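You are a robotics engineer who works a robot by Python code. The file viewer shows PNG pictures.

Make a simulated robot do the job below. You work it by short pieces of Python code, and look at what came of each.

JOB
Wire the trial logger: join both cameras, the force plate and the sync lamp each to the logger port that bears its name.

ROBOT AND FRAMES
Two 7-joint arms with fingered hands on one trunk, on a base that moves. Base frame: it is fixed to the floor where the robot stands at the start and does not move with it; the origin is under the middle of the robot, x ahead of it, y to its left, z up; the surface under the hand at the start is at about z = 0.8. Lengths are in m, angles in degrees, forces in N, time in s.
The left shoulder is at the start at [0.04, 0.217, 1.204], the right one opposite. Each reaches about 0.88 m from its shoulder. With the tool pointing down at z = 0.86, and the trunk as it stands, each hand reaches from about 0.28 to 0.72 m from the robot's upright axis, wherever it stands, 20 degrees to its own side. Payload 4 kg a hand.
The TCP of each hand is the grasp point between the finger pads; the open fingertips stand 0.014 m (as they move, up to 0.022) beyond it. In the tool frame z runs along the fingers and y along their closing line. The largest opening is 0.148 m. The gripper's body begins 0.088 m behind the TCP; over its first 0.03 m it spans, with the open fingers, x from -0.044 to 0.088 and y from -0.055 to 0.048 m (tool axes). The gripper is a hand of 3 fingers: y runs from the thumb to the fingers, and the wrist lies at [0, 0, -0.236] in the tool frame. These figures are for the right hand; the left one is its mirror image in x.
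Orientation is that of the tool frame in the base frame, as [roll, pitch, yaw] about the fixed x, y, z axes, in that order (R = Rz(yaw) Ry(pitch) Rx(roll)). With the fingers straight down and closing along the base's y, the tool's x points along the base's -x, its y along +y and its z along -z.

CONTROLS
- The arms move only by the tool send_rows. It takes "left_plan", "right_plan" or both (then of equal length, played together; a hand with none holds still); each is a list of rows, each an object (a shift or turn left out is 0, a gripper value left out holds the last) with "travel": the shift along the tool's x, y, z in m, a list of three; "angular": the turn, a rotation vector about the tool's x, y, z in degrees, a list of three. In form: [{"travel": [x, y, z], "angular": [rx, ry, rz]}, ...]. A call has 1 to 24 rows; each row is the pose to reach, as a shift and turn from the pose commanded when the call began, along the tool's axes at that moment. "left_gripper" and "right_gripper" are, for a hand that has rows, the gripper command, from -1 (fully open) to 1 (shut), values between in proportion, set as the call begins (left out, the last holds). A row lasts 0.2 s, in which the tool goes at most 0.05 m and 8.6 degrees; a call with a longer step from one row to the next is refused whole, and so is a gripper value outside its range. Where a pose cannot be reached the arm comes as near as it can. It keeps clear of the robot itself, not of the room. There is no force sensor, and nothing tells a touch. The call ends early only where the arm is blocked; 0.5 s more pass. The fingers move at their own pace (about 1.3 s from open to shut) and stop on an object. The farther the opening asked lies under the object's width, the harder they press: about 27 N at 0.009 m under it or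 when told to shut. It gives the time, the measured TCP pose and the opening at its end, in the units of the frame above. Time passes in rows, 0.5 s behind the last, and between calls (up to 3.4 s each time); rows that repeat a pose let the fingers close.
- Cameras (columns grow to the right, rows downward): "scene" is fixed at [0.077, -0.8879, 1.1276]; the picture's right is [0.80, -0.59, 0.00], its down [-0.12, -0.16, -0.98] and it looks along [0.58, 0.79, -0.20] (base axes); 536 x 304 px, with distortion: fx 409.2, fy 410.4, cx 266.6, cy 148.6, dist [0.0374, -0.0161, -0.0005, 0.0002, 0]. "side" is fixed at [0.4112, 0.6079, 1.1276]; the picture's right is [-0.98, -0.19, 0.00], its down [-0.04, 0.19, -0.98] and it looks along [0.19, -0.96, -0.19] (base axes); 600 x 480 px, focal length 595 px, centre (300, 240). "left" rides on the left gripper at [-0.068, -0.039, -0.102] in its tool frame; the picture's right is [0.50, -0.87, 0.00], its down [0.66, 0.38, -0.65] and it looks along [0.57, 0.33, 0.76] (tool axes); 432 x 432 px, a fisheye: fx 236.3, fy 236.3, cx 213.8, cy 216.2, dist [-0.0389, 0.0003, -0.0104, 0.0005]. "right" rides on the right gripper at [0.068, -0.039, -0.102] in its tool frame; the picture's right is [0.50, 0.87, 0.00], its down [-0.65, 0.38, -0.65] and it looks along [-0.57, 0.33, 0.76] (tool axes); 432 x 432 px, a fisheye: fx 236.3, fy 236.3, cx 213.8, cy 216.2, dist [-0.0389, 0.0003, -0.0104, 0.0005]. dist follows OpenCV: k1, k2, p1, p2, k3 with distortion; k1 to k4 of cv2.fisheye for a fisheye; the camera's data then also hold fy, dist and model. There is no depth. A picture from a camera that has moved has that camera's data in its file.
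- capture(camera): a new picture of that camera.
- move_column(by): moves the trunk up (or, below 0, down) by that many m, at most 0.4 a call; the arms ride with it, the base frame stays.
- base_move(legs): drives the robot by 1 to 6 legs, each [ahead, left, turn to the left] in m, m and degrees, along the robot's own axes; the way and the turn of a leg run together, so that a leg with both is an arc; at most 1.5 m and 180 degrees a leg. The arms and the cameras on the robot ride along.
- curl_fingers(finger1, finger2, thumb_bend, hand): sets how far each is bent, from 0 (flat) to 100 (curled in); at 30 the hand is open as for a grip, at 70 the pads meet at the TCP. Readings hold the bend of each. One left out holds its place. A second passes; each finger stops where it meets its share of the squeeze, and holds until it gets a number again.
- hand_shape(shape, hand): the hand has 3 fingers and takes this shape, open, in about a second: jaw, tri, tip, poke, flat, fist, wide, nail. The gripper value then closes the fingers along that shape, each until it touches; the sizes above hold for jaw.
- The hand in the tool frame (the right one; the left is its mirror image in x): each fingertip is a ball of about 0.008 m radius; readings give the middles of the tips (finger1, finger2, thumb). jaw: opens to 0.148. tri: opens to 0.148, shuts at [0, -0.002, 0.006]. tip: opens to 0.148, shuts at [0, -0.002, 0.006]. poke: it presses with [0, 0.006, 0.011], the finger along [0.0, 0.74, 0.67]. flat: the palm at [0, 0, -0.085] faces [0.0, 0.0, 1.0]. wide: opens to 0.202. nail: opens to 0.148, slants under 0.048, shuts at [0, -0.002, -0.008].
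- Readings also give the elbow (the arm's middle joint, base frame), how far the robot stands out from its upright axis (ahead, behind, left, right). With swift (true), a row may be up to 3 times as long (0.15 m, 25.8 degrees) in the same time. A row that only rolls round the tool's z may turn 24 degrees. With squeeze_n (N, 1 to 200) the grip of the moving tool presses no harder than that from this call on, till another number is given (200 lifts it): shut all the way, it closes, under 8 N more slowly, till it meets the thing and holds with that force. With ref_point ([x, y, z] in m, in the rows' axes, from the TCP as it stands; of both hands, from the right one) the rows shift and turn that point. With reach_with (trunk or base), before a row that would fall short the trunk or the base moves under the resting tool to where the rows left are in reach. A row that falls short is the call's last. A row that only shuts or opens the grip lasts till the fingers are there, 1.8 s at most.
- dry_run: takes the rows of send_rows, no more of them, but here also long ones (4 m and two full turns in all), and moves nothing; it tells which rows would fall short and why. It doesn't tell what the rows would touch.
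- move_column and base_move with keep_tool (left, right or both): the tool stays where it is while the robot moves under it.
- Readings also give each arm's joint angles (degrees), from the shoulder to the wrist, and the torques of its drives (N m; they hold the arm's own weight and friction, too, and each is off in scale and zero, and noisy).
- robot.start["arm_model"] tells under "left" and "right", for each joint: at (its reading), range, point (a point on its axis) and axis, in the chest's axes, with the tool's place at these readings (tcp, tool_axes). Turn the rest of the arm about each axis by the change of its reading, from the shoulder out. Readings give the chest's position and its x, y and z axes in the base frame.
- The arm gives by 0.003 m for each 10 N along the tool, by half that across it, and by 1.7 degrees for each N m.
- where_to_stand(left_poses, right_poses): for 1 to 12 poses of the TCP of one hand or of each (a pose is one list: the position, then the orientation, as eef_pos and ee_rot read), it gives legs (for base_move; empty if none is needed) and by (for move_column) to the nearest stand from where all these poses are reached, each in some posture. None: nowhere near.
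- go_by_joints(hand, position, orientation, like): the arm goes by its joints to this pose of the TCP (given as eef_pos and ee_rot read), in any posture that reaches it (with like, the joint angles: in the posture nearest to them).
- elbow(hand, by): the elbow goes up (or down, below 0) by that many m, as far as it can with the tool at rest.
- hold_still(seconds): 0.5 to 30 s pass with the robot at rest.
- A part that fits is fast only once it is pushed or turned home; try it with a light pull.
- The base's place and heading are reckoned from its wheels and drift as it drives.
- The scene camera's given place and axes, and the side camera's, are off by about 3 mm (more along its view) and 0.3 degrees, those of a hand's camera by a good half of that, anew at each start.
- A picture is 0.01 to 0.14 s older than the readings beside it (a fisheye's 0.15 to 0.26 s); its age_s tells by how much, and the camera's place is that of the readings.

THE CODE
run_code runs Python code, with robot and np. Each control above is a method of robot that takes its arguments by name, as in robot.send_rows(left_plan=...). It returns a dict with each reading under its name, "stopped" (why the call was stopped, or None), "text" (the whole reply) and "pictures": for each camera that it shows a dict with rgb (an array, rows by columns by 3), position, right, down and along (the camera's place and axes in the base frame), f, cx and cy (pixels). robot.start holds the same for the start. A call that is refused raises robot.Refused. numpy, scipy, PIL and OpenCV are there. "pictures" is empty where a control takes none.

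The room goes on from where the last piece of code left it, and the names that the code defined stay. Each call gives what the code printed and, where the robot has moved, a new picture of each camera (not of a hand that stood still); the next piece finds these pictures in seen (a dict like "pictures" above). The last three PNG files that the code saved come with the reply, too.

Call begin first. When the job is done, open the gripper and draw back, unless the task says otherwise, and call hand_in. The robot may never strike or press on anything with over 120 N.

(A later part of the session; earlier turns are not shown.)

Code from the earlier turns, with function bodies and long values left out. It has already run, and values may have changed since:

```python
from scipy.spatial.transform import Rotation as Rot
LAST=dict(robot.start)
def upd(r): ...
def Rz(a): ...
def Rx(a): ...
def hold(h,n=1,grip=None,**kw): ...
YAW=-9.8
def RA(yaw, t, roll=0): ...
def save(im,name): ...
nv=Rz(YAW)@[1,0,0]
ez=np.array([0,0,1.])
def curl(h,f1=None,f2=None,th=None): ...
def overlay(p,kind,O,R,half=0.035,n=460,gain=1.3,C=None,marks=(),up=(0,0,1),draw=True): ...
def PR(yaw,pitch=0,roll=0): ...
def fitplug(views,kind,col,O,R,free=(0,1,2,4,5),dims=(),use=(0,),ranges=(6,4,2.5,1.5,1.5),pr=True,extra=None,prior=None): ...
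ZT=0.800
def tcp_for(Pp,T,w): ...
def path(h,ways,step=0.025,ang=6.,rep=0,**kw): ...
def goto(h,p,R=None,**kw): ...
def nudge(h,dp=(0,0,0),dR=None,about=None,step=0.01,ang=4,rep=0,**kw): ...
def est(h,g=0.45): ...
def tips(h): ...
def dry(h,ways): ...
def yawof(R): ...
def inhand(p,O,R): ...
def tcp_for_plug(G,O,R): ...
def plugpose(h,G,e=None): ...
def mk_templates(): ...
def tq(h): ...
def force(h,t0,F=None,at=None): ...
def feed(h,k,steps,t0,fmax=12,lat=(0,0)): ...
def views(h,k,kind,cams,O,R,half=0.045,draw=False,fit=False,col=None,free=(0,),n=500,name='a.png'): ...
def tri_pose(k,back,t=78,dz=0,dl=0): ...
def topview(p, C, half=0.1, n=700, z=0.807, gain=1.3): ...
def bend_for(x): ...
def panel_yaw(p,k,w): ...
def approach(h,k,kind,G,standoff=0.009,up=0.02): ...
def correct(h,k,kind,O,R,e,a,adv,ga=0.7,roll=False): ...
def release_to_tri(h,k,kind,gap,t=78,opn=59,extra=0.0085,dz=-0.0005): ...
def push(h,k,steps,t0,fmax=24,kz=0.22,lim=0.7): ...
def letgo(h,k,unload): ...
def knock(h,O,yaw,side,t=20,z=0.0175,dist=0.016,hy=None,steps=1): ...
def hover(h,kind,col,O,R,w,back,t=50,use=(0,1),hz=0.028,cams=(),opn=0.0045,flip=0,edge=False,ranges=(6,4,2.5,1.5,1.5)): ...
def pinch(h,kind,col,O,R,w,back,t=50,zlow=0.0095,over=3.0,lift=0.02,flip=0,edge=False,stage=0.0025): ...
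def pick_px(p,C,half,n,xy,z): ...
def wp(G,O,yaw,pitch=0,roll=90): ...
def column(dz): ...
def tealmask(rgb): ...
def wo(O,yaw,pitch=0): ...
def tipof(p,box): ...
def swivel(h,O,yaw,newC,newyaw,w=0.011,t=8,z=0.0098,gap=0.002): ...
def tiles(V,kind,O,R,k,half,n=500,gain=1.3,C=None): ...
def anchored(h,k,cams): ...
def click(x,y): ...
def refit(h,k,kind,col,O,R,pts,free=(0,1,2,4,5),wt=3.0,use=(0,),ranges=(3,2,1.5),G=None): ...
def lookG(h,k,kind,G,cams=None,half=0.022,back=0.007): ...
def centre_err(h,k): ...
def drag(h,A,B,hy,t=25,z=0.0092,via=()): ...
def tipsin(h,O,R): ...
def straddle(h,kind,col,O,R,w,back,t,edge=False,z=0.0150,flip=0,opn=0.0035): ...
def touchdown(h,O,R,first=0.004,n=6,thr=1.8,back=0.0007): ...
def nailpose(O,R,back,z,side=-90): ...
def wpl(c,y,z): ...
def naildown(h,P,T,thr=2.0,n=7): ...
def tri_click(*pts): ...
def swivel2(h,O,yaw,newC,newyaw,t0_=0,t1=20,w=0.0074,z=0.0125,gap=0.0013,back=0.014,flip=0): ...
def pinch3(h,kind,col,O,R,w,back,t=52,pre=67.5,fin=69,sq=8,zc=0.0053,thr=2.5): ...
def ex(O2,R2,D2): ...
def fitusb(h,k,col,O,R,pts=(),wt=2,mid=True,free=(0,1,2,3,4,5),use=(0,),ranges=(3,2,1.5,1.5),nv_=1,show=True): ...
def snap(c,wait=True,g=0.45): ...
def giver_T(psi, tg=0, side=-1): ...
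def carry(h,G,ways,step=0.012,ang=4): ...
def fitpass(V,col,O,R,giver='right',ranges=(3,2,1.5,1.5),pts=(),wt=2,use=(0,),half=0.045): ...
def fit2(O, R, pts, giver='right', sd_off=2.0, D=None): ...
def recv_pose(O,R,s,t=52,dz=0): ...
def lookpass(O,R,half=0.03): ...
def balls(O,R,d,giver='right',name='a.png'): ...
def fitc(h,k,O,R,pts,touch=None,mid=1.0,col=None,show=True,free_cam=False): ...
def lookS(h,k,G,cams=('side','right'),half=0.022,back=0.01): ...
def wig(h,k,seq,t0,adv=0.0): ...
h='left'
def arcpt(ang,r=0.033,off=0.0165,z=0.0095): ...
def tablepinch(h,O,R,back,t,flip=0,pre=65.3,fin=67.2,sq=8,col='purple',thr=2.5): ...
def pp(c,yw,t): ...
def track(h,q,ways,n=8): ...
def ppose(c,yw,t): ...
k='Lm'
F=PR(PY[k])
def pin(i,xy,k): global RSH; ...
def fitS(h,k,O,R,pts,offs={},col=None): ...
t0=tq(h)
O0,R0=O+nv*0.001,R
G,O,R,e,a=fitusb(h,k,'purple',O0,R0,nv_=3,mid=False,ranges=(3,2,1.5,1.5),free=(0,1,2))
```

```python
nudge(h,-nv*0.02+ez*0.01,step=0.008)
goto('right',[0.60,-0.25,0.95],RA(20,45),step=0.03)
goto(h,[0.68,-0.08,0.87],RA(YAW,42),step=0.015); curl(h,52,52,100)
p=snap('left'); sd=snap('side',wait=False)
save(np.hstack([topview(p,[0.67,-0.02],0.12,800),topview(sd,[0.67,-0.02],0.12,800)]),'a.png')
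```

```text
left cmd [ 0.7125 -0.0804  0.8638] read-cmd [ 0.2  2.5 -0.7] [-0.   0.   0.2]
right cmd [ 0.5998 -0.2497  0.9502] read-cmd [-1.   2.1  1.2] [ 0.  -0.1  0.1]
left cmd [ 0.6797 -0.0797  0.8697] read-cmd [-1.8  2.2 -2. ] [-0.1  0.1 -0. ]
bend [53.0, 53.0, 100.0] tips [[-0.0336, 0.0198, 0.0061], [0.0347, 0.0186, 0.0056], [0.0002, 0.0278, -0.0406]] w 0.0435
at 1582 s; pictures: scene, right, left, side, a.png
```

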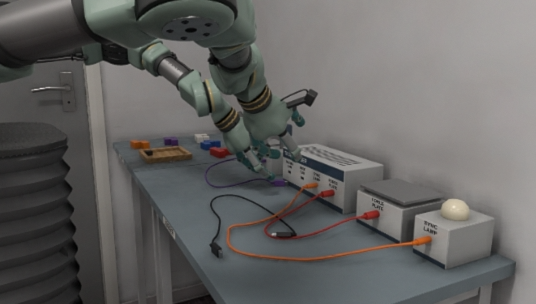

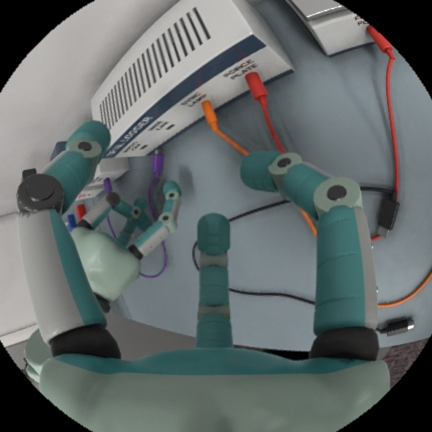

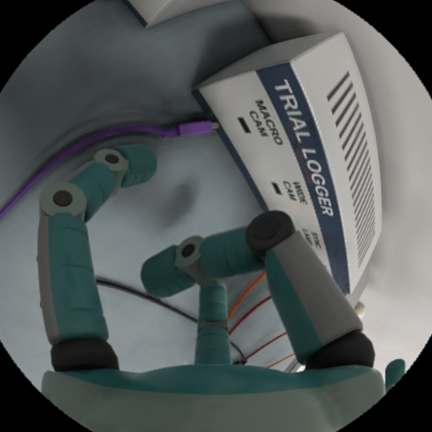

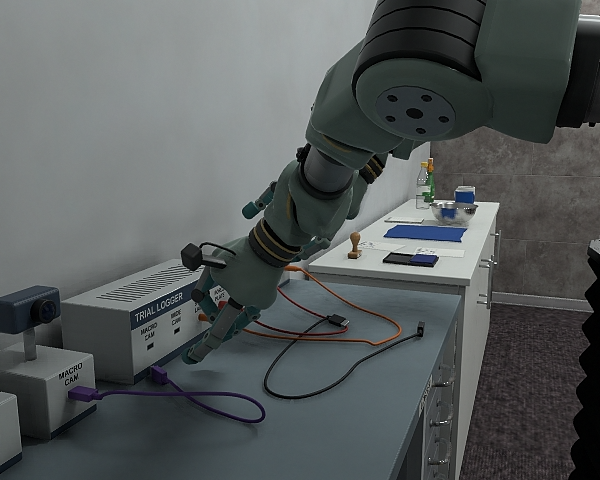

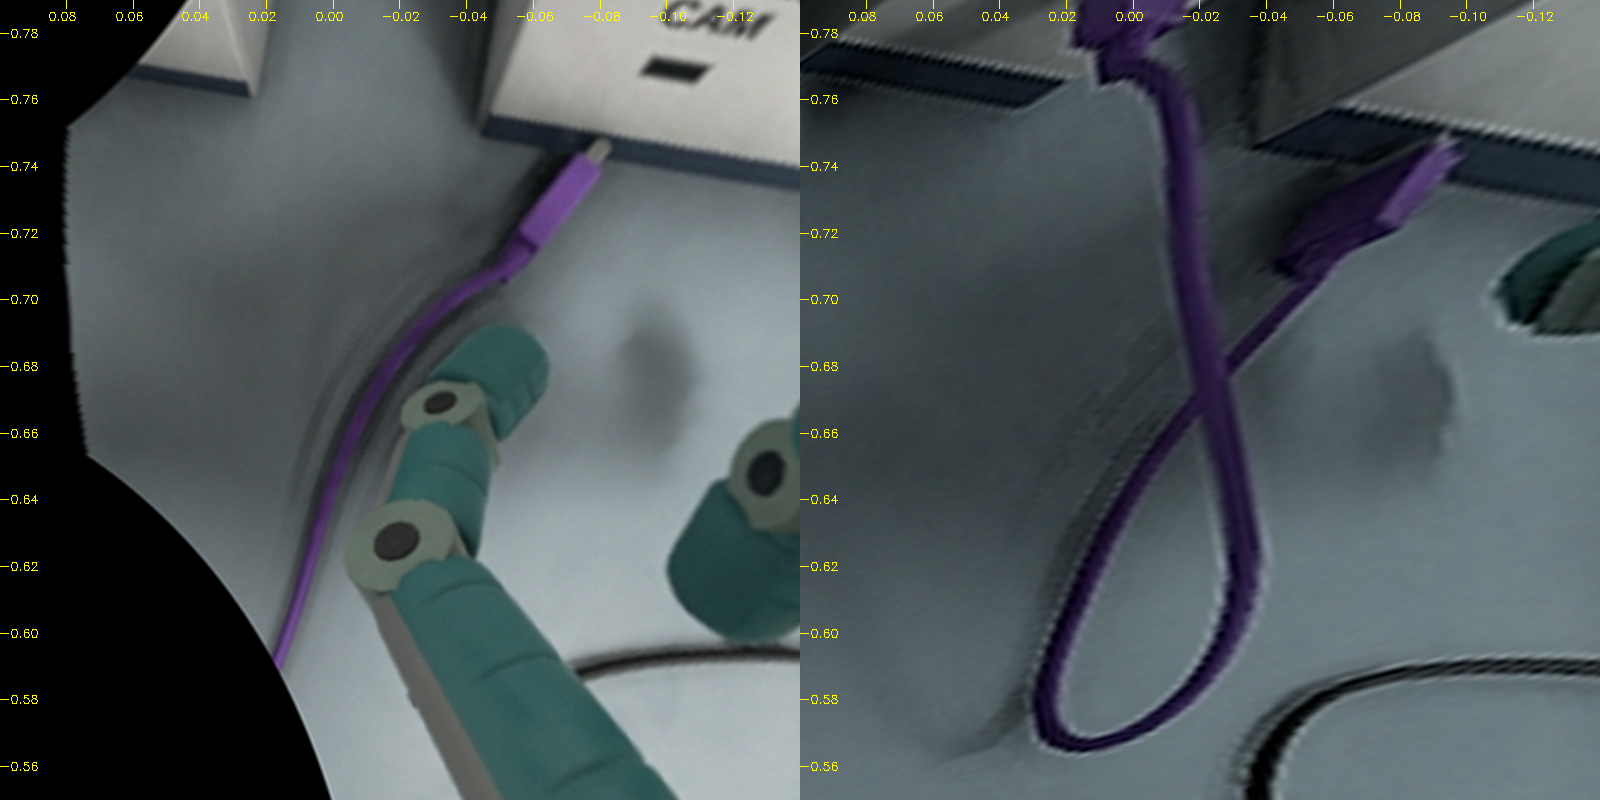

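```python
O,R,_=fitplug([p,sd],'usb','purple',np.array([0.736,-0.073,0.808]),PR(-37,0,-90),free=(0,2,4),use=(0,))
def edge_straddle(h,col,O,R,back,t,flip=0,fit=True,opn=63):
    T=RA(yawof(R)+flip,t); Pp=O-back*R[:,0]; Pp[2]=ZT+0.034
    goto(h,tcp_for(Pp+ez*0.012,T,0.008),T,step=0.015,pr=False); curl(h,opn,opn)
    goto(h,tcp_for(Pp,T,0.008),T,step=0.008,pr=False); Pp[2]=ZT+0.020
    if fit:
        pa=snap(h); O,R,_=fitplug([pa],'usb',col,O,R,free=(0,2,4),use=(0,),ranges=(4,2.5,1.5,1.5)); T=RA(yawof(R)+flip,t); Pp[:2]=(O-back*R[:,0])[:2]
    goto(h,tcp_for(Pp,T,0.008),T,step=0.005); pa=snap(h)
    if fit: O,R,_=fitplug([pa],'usb',col,O,R,free=(0,2,4),use=(0,),ranges=(4,2.5,1.5,1.5))
    print(tipsin(h,O,R),LAST[h+'_joint angles'])
    save(np.hstack([overlay(q,'usb',O,R,0.04,600,marks=tips(h),gain=1.5) for q in (pa,snap('side',wait=False))]),'a.png'); return O,R
hold(h,1,squeeze_n=12)
O,R=edge_straddle(h,'purple',O,R,0.016,45)
```

```text
O [ 0.736  -0.0737  0.808 ] ypr [-39.3   0.  -90. ] {} n [35, 29] med 0.23 sd [0.21 0.2  0.71]
bend [62.0, 62.0, 100.0] tips [[-0.0203, 0.0106, 0.0055], [0.02, 0.0116, 0.0061], [0.0001, 0.0279, -0.0378]] w 0.0367
O [ 0.7359 -0.0731  0.808 ] ypr [-35.7   0.  -90. ] {} n [47] med 0.22 sd [0.14 0.2  0.77]
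left cmd [ 0.7241 -0.0646  0.8295] read-cmd [ 2.3 -1.4  0.2] [-0.1 -0.4 -0.1]
O [ 0.7356 -0.0743  0.808 ] ypr [-33.8   0.  -90. ] {} n [56] med 0.19 sd [0.17 0.16 0.66]
[[-17.3, -10.2, 19.9], [-18.6, -9.7, -16.8]] [92.6, 3.7, -123.2, 61.2, 83.5, -25.2, -131.5]
at 1588 s; pictures: scene, left, side, a.png
```

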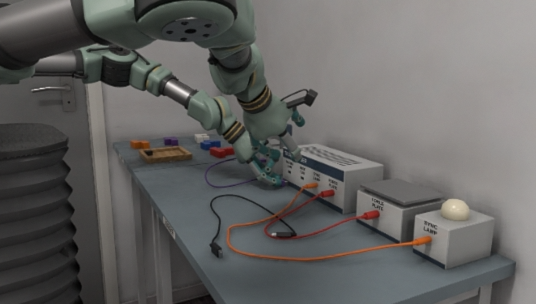

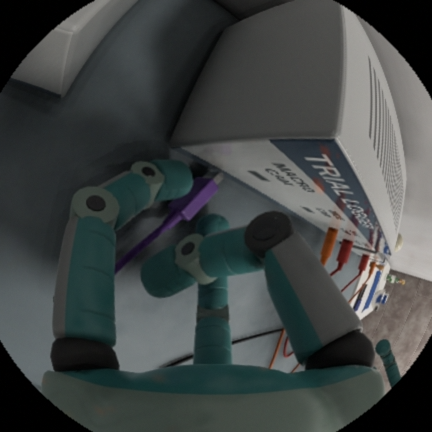

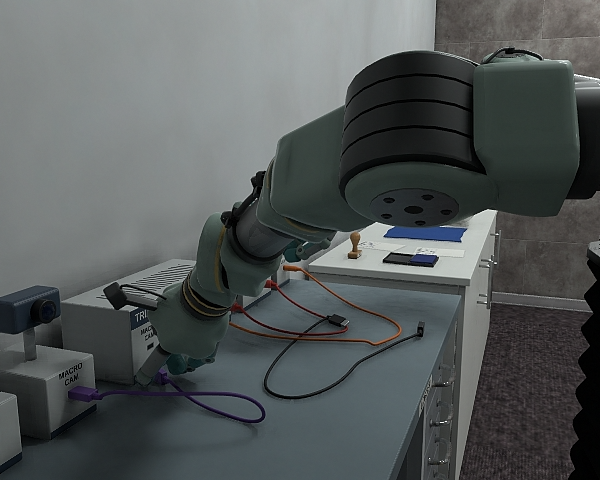

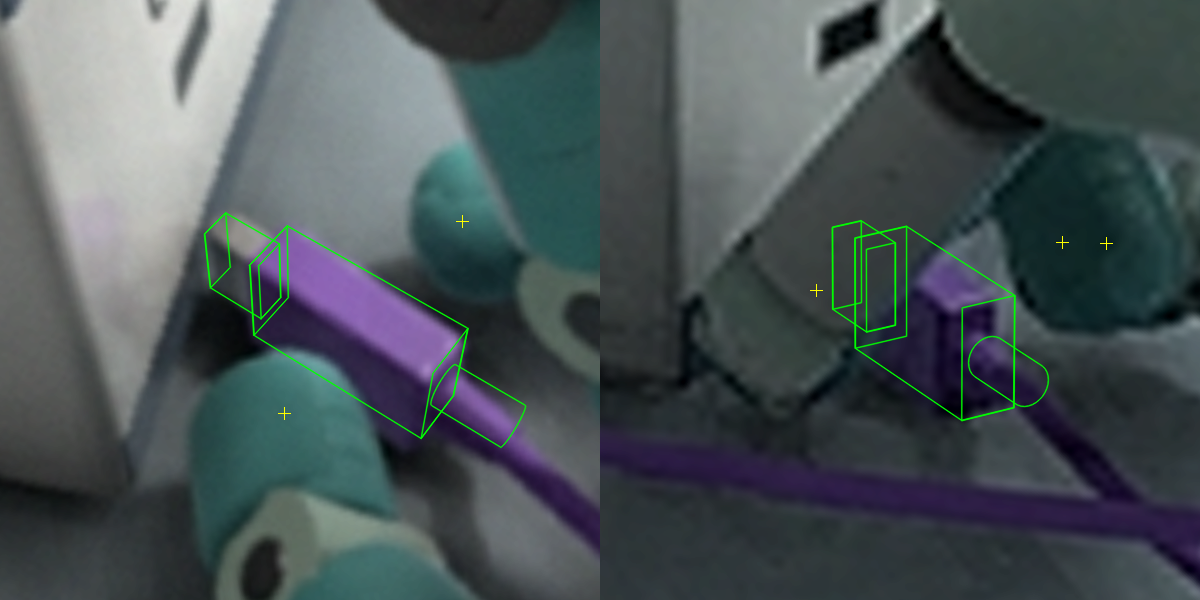

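```python
R=PR(-37,0,-90)
nudge(h,-ez*0.0055-Rz(-37)@np.array([0,0.0007,0]),free=False,step=0.003); curl(h,66,66); nudge(h,-ez*0.0025,free=False,step=0.003); print(tipsin(h,O,R))
curl(h,70,70); print(tipsin(h,O,R))
pa=snap(h); O=O+R[:,0]*0.002; G=inhand(pa,O,R)
W=[tcp_for_plug(G,np.array(o),r_) for o,r_ in [(O-R[:,0]*0.012+ez*0.006,R),([0.69,-0.07,0.82],PR(-48,0,-90)),([0.645,-0.08,0.816],PR(-62,0,-90)),([0.645,-0.08,0.8105],PR(-62,0,-90))]]
if 'every row' in dry(h,W)['text']: path(h,W,step=0.008,ang=3,free=False)
pa=snap(h); sd=snap('side',wait=False); O2,R2=plugpose(h,G); print(LAST['left_joint angles'])
save(np.hstack([overlay(pa,'usb',O2,R2,0.04,700,marks=tips(h),gain=1.5),topview(pa,[0.62,-0.03],0.13,700)]),'a.png')
```

```text
left cmd [ 0.7237 -0.0652  0.824 ] read-cmd [ 0.5 -0.2 -0.3] [-0.1 -0.2 -0.1]
bend [66.0, 66.0, 100.0] tips [[-0.0138, 0.0078, 0.0047], [0.0135, 0.0084, 0.0052], [0.0001, 0.0279, -0.0378]] w 0.036
left cmd [ 0.7237 -0.0652  0.8215] read-cmd [ 1.   0.4 -0.2] [-0.1 -0.4 -0.1]
[[-16.9, -3.6, 13.6], [-16.6, -3.8, -13.0]]
bend [67.0, 67.0, 100.0] tips [[-0.0109, 0.0048, 0.0085], [0.0101, 0.0049, 0.0079], [0.0003, 0.0276, -0.0401]] w 0.0393
[[-12.5, -4.0, 11.1], [-12.5, -4.3, -9.9]]
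every row is in reach
left cmd [ 0.6372 -0.065   0.8239] read-cmd [-0.5 -0.4 -0.7] [0.2 0.  0.1]
[81.3, 17.7, -99.9, 76.9, 93.5, -35.7, -171.0]
at 1597 s; pictures: scene, left, side, a.png
```

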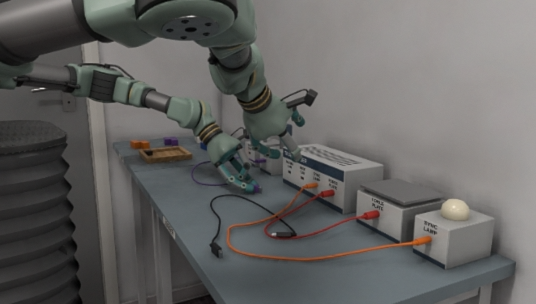

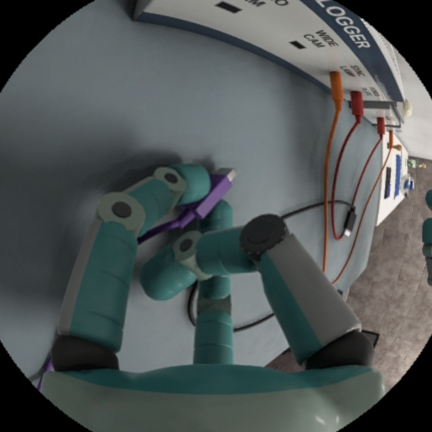

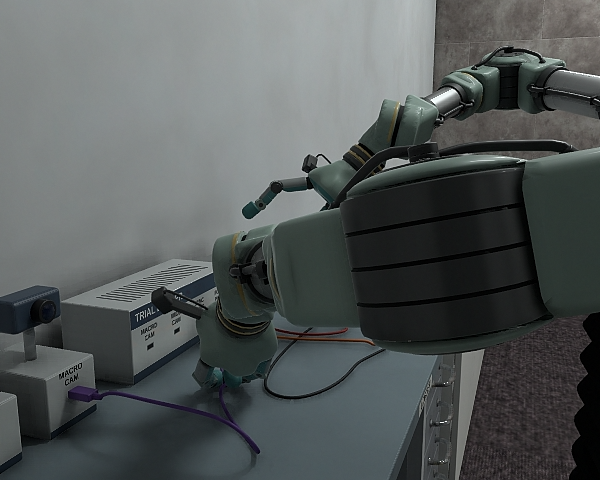

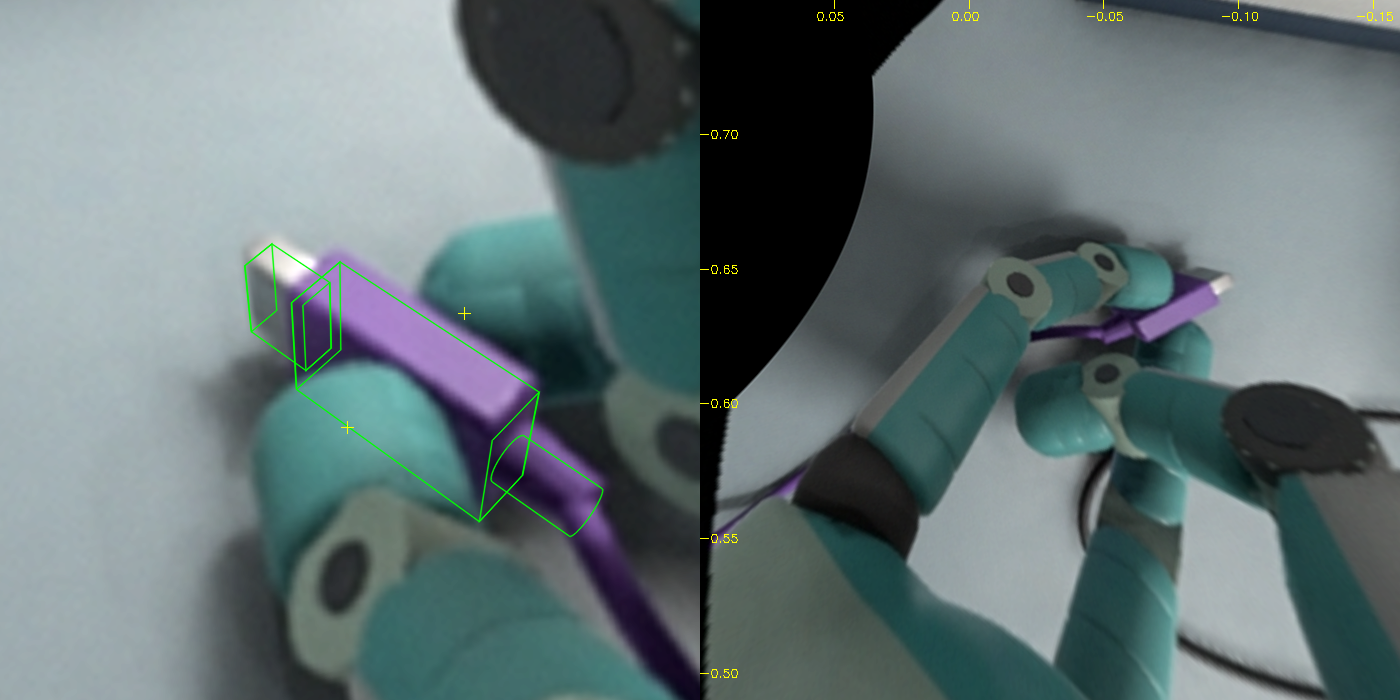

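```python
h='left'
t0=tq(h)
for i in range(4):
    nudge(h,(0,0,-0.001),pr=False)
    print(i,np.round(force(h,t0),1),np.round((est(h)[0])*1000,1), plugpose(h,G)[0])
pa=snap(h); ps=snap('side',wait=False); pr_=snap('right',wait=False)
O,R=plugpose(h,G)
tiles([pa,ps,pr_],'usb',O,R,None,0.05,450)
```

```text
0 [-0.2  0.9  0.2] [637.1 -65.3 822.7] [ 0.645  -0.0803  0.8093]
1 [-0.2  1.2  0.4] [637.2 -66.1 821.6] [ 0.6451 -0.0811  0.8082]
2 [ 0.7 -0.2 -0.4] [637.1 -65.1 820.3] [ 0.645  -0.0801  0.8068]
3 [ 1.4 -0.8  2.4] [637.  -65.  819.9] [ 0.6448 -0.08    0.8065]
at 1600 s; pictures: scene, left, side, a.png
```

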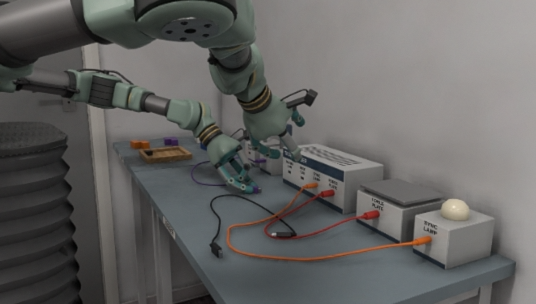

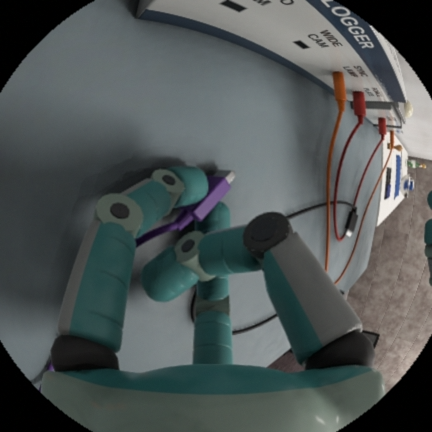

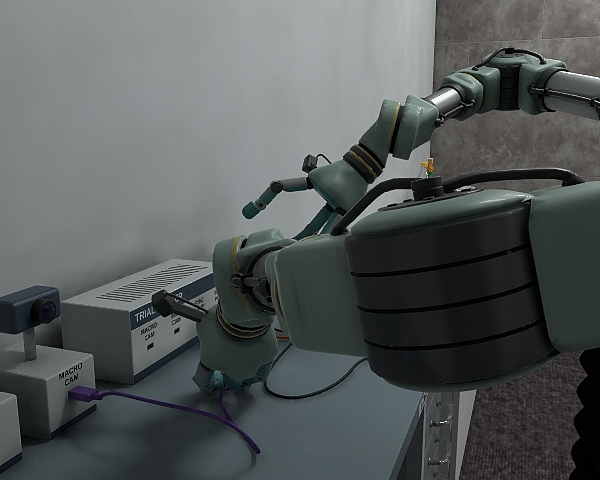

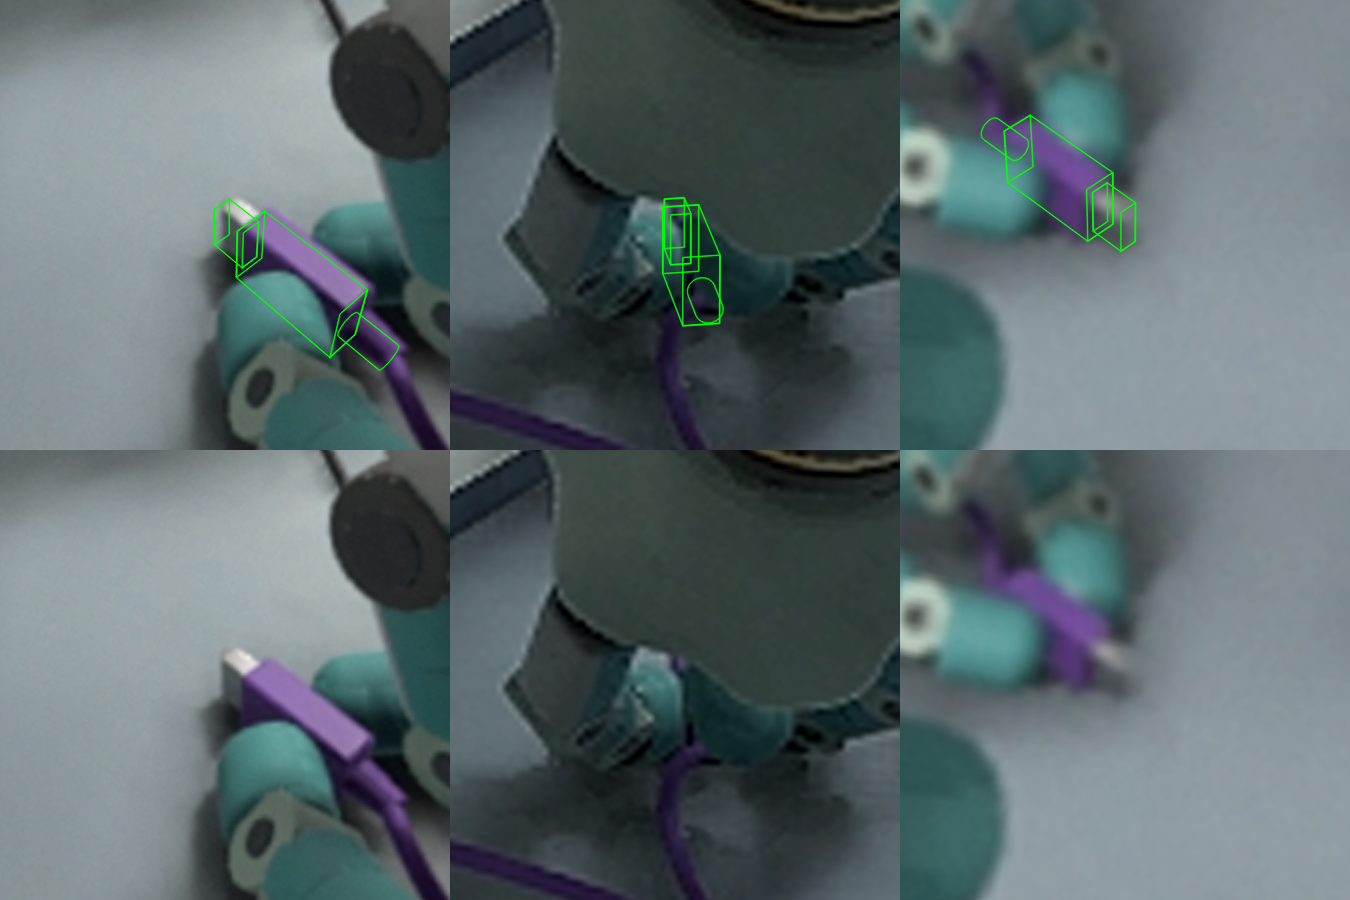

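```python
nudge(h,(0,0,0.0005),pr=False)
curl(h,66,66); curl(h,62,62)
nudge(h,(0,0,0.03),step=0.006,pr=False)
pa=snap(h); ps=snap('side',wait=False); pr_=snap('right',wait=False)
O=np.array([0.645,-0.080,0.808]); R=PR(-62,0,-90)
O,R,_=fitplug([pa],'usb','purple',O,R,free=(0,2,4),use=(0,))
tiles([pa,ps,pr_],'usb',O,R,None,0.05,450)
```

```text
bend [67.0, 66.0, 100.0] tips [[-0.0102, 0.0063, 0.0074], [0.0127, 0.0075, 0.0075], [0.0003, 0.026, -0.0412]] w 0.0395
bend [63.0, 62.0, 100.0] tips [[-0.0154, 0.0101, 0.0087], [0.0181, 0.0089, 0.0093], [0.0, 0.0279, -0.0384]] w 0.038
O [ 0.6436 -0.0803  0.808 ] ypr [-66.4   0.  -90. ] {} n [45] med 0.08 sd [0.15 0.15 0.57]
at 1605 s; pictures: scene, left, side, a.png
```

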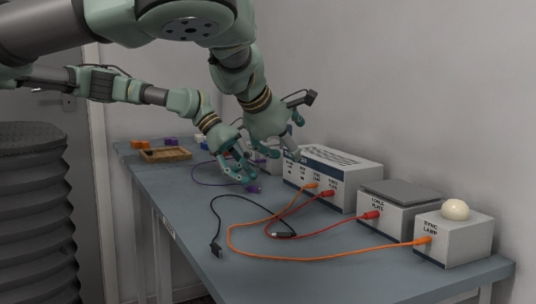

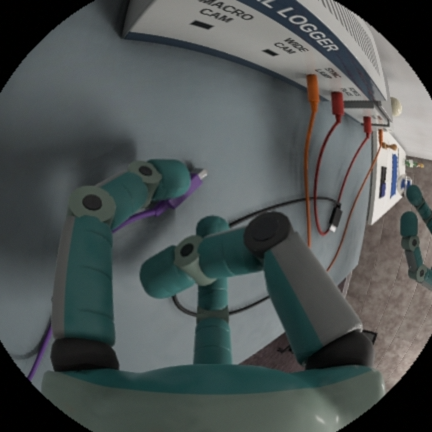

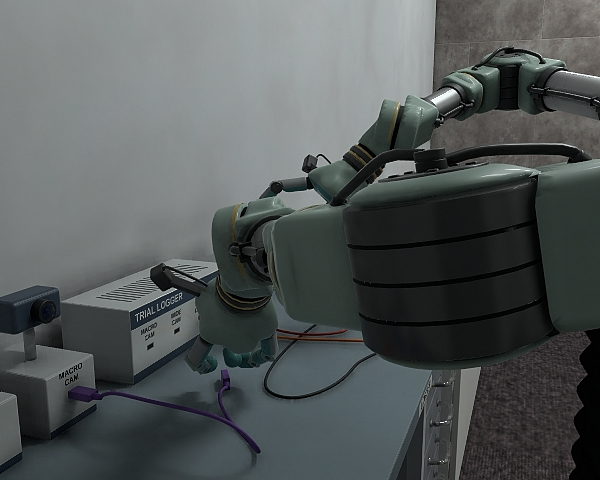

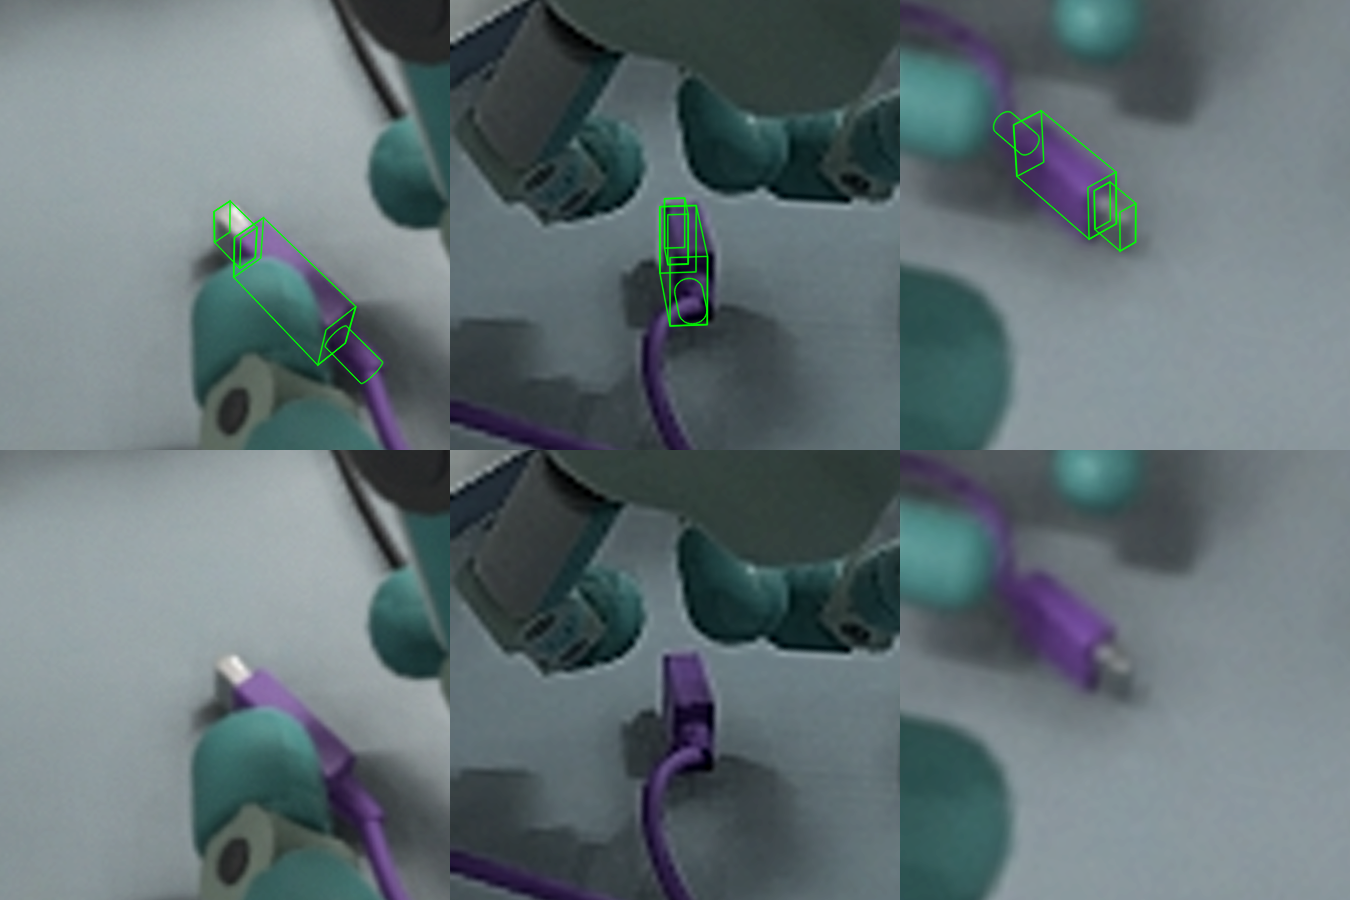

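```python
OA,RA_=O.copy(),R.copy()
path('left',[(np.array([0.60,0.0,0.90]),RA(-55,48)),(np.array([0.52,0.22,0.96]),RA(-60,50))])
print(LAST['left_joint angles'],LAST['left_elbow'])
T=RA(yawof(R),3); Pp=O-0.008*R[:,0]; Pp[2]=ZT+0.011
ways=[(np.array([0.56,-0.15,0.93]),RA(-20,15)),(tcp_for(Pp+ez*0.05,T,0.008),T),(tcp_for(Pp,T,0.008),T)]
print(dry('right',ways))
```

```text
left cmd [0.5201 0.2202 0.96  ] read-cmd [0.6 1.  0.2] [-0.3 -0.1 -0. ]
[41.9, 51.2, -20.2, 111.8, 116.1, -92.3, -172.3] [0.2195, 0.4959, 0.9632]
every row is in reach
{'stopped': None, 'text': 'every row is in reach\nright fingertips at the last pose, as now bent (base frame): [[0.62, -0.078, 0.811], [0.659, -0.061, 0.811], [0.672, -0.144, 0.815]]', 'every row is in reach': '', 'right fingertips at the last pose, as now bent (base frame)': [[0.62, -0.078, 0.811], [0.659, -0.061, 0.811], [0.672, -0.144, 0.815]], 'pictures': {}}
at 1610 s; pictures: scene, left, side
```

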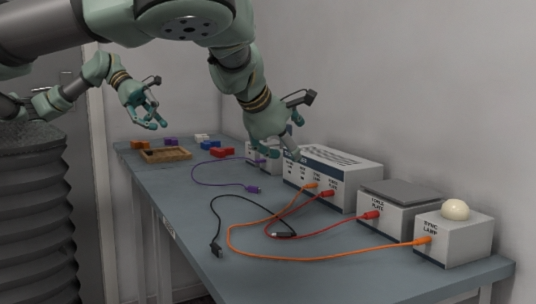

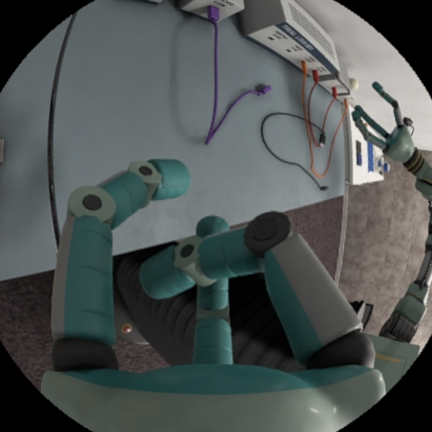

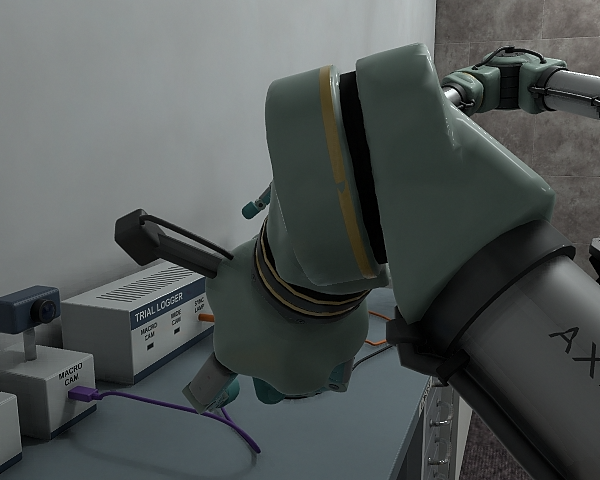

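```python
r=upd(robot.elbow(hand='left',by=0.10)); print(LAST['left_joint angles'],LAST['left_elbow'])
h='right'
curl(h,61,61,56); hold(h,1,squeeze_n=12)
path(h,ways[:2])
O,R=edge_straddle(h,'purple',OA,RA_,0.008,3)
```

```text
[41.9, 51.2, -20.2, 111.8, 116.1, -92.3, -172.3] [0.2195, 0.4959, 0.9632]
bend [61.0, 61.0, 56.0] tips [[0.0204, 0.0115, 0.0065], [-0.0207, 0.0123, 0.0052], [0.0004, -0.0331, 0.0058]] w 0.0357
right cmd [ 0.6435 -0.0794  0.8675] read-cmd [1.2 0.8 0.5] [-0.1  0.1  0.2]
bend [63.0, 63.0, 56.0] tips [[0.0182, 0.0099, 0.0056], [-0.0178, 0.0098, 0.006], [0.0004, -0.0331, 0.0058]] w 0.0329
O [ 0.6446 -0.0804  0.808 ] ypr [-64.5   0.  -90. ] {} n [57] med 0.36 sd [0.29 0.18 0.68]
right cmd [ 0.6442 -0.0795  0.8264] read-cmd [0.1 0.7 0.3] [ 0.2 -0.  -0.1]
O [ 0.6448 -0.0792  0.808 ] ypr [-65.   0. -90.] {} n [49] med 0.22 sd [0.15 0.17 0.7 ]
[[-9.6, -12.4, -18.8], [-9.8, -12.0, 17.2]] [94.1, 4.2, -117.5, 47.1, 134.8, -87.7, -50.3]
at 1623 s; pictures: scene, right, side, a.png
```

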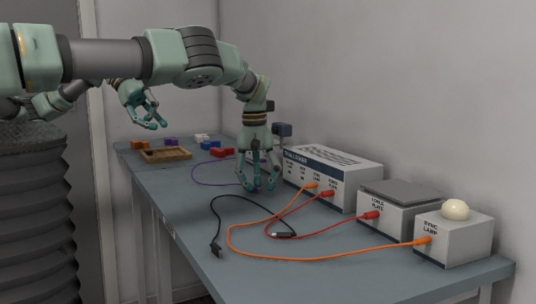

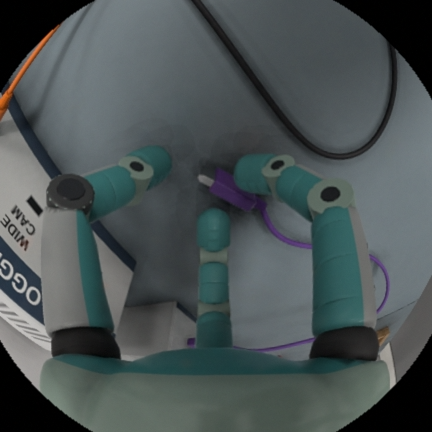

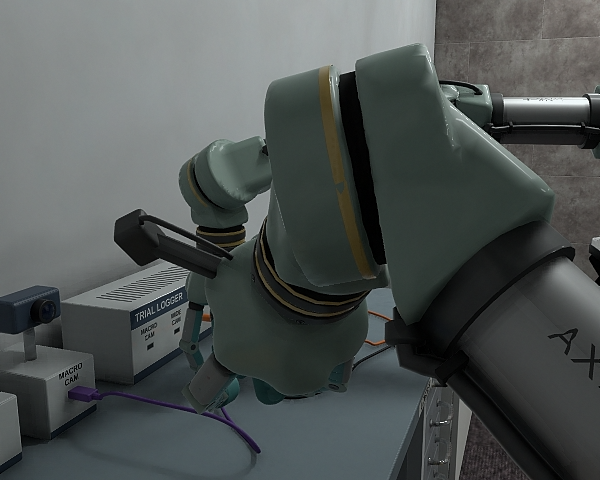

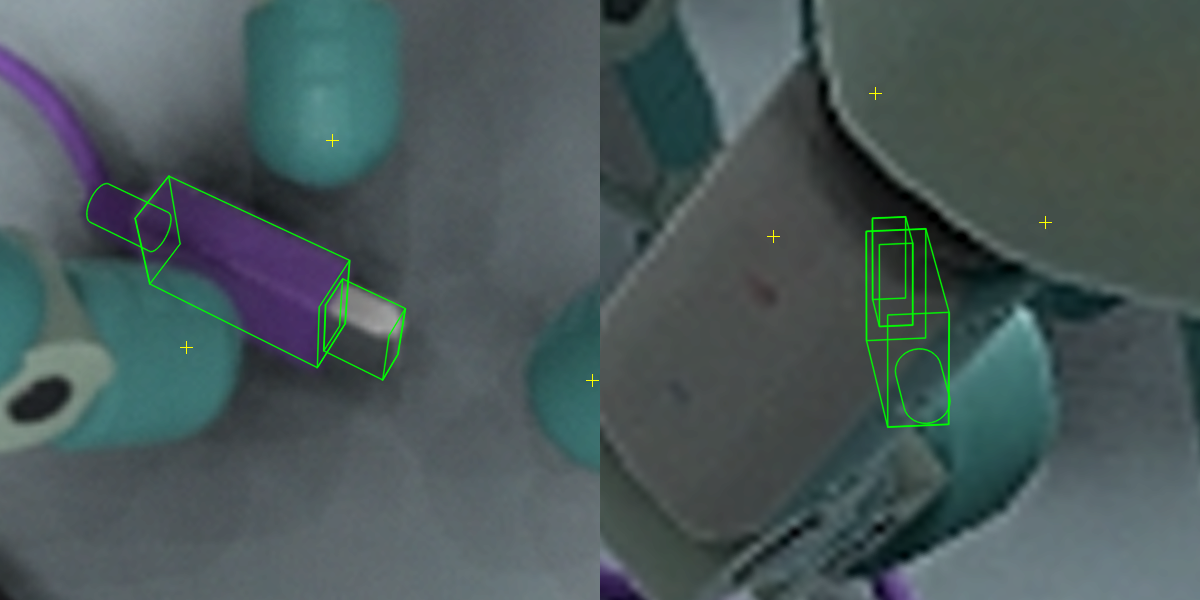

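```python
nudge(h,(0,0,-0.006),step=0.003,pr=False)
curl(h,66,66); print(tipsin(h,O,R))
t0=tq(h)
nudge(h,(0,0,-0.003),step=0.0015,pr=False); print(force(h,t0),tipsin(h,O,R))
curl(h,70,70); print(force(h,t0),tipsin(h,O,R))
pa=snap(h); O,R,_=fitplug([pa],'usb','purple',O,R,free=(0,2,4),use=(0,),ranges=(4,2.5,1.5,1.5))
GR=inhand(pa,O,R)
nudge(h,(0,0,0.02),step=0.005,pr=False)
pb=snap(h); O2,R2=plugpose(h,GR,pb['tcp'])
save(np.hstack([overlay(pa,'usb',O,R,0.04,600,gain=1.5),overlay(pb,'usb',O2,R2,0.04,600,marks=tips(h),gain=1.5)]),'a.png')
```

```text
bend [66.0, 66.0, 56.0] tips [[0.0136, 0.0085, 0.0063], [-0.0144, 0.008, 0.0052], [0.0004, -0.0331, 0.0058]] w 0.0292
[[-7.9, -6.1, -13.9], [-7.7, -7.3, 14.1]]
[-0.1696 -0.4239  0.2411] [[-7.8, -2.7, -14.1], [-7.6, -3.9, 13.9]]
bend [67.0, 67.0, 56.0] tips [[0.01, 0.0054, 0.0081], [-0.0097, 0.0047, 0.0078], [0.0004, -0.0331, 0.0058]] w 0.0254
[-1.1471  0.4213  3.4748] [[-4.7, -1.6, -10.7], [-4.3, -2.0, 9.0]]
O [ 0.6477 -0.0788  0.808 ] ypr [-57.9   0.  -90. ] {} n [24] med 0.29 sd [0.25 1.32 3.49]
at 1629 s; pictures: scene, right, side, a.png
```

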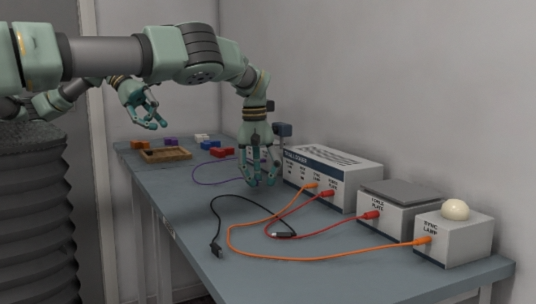

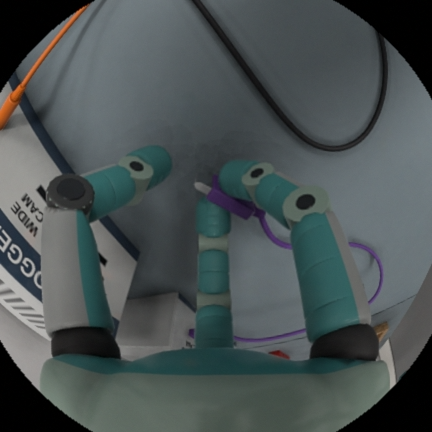

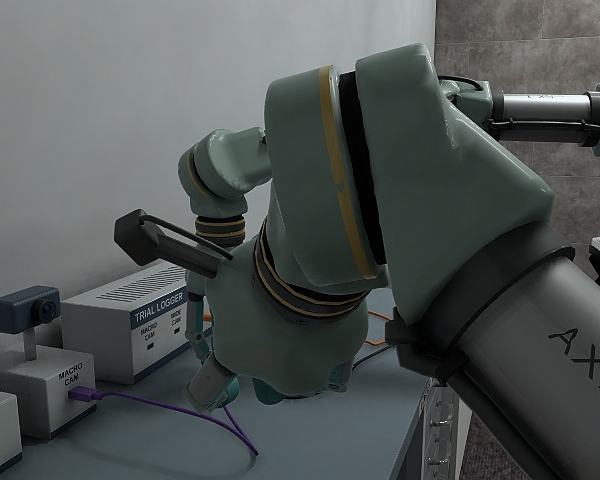

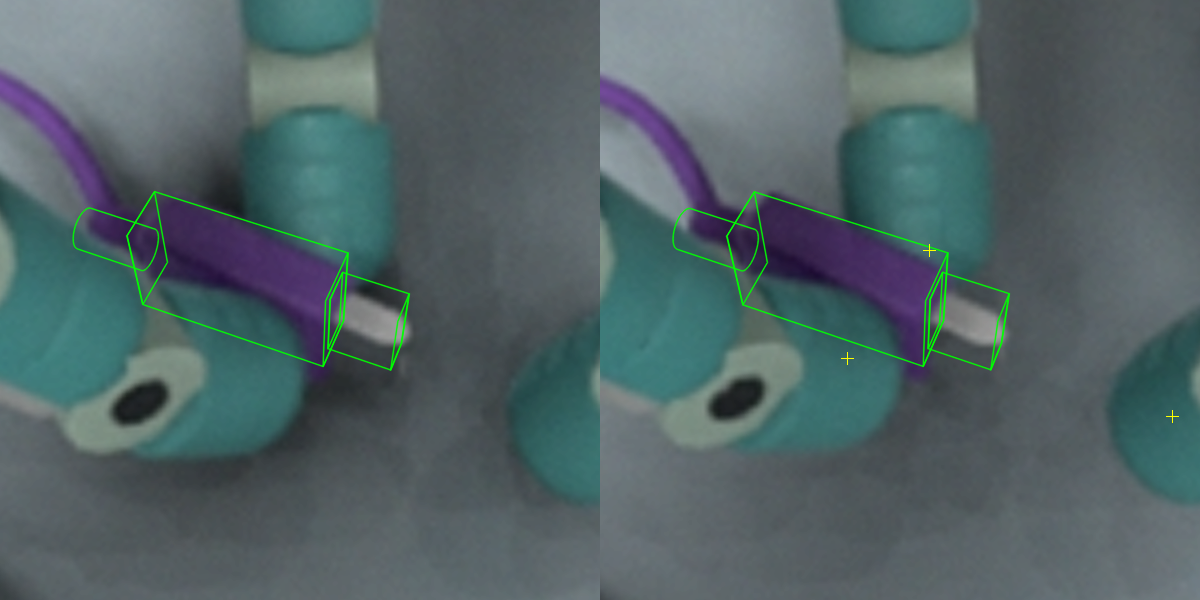

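```python
Rg=pb['tcp'][1]@RA(0,3).T@Rx(-90)
Og=tips(h)[:2].mean(0)+Rg[:,0]*0.006
O2,R2,_=fitplug([pb],'usb','purple',Og,Rg,free=(0,1,5),use=(0,1),ranges=(4,2.5,1.5,1.5))
print(tipsin(h,O2,R2))
tiles([pb],'usb',O2,R2,None,0.035,600)
```

```text
O [ 0.6458 -0.0803  0.8285] ypr [-64.6   0.6 -89.9] {} n [27] med 0.12 sd [0.31 0.19 0.61]
[[-6.8, -0.8, -9.8], [-5.2, -1.8, 9.7]]
at 1629 s; pictures: a.png
```

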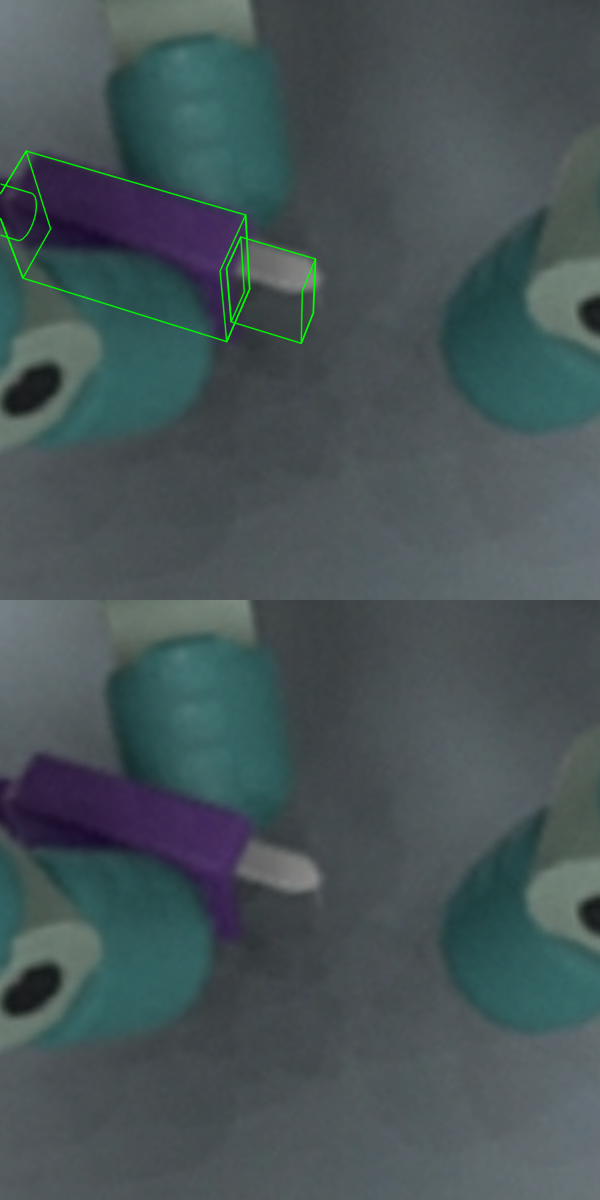

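```python
O2=O2+R2[:,0]*0.001
GR=inhand(pb,O2,R2)
carry('right',GR,[([.60,-.04,.86],PR(-62,0,-90)),([.564,.01,.885],PR(-60,0,-90)),([.565,.005,.915],PR(-60,0,-45)),([.565,0,.93],PR(-60,0,0))])
O,R=plugpose('right',GR); print(O,Rot.from_matrix(R).as_euler('ZYX',degrees=True))
p,T=recv_pose(O,R,-60,dz=15); print(p,LAST['left_bend'])
dry('left',[(p,T),recv_pose(O,R,-21.5)])
pa=snap('right'); pl=snap('left',wait=False)
tiles([pa,pl],'usb',O,R,None,0.05,n=600,C=O-0.018*R[:,0],gain=1.6)
```

```text
right cmd [ 0.556  -0.0031  0.9298] read-cmd [-0.4 -1.6 -0.8] [ 0.1 -0.2 -0.1]
[ 0.5648 -0.0008  0.9296] [-60.0306  -0.0233   0.1039]
[0.5347 0.0512 0.9561] [62.0, 62.0, 100.0]
every row is in reach
at 1638 s; pictures: scene, right, side, a.png
```

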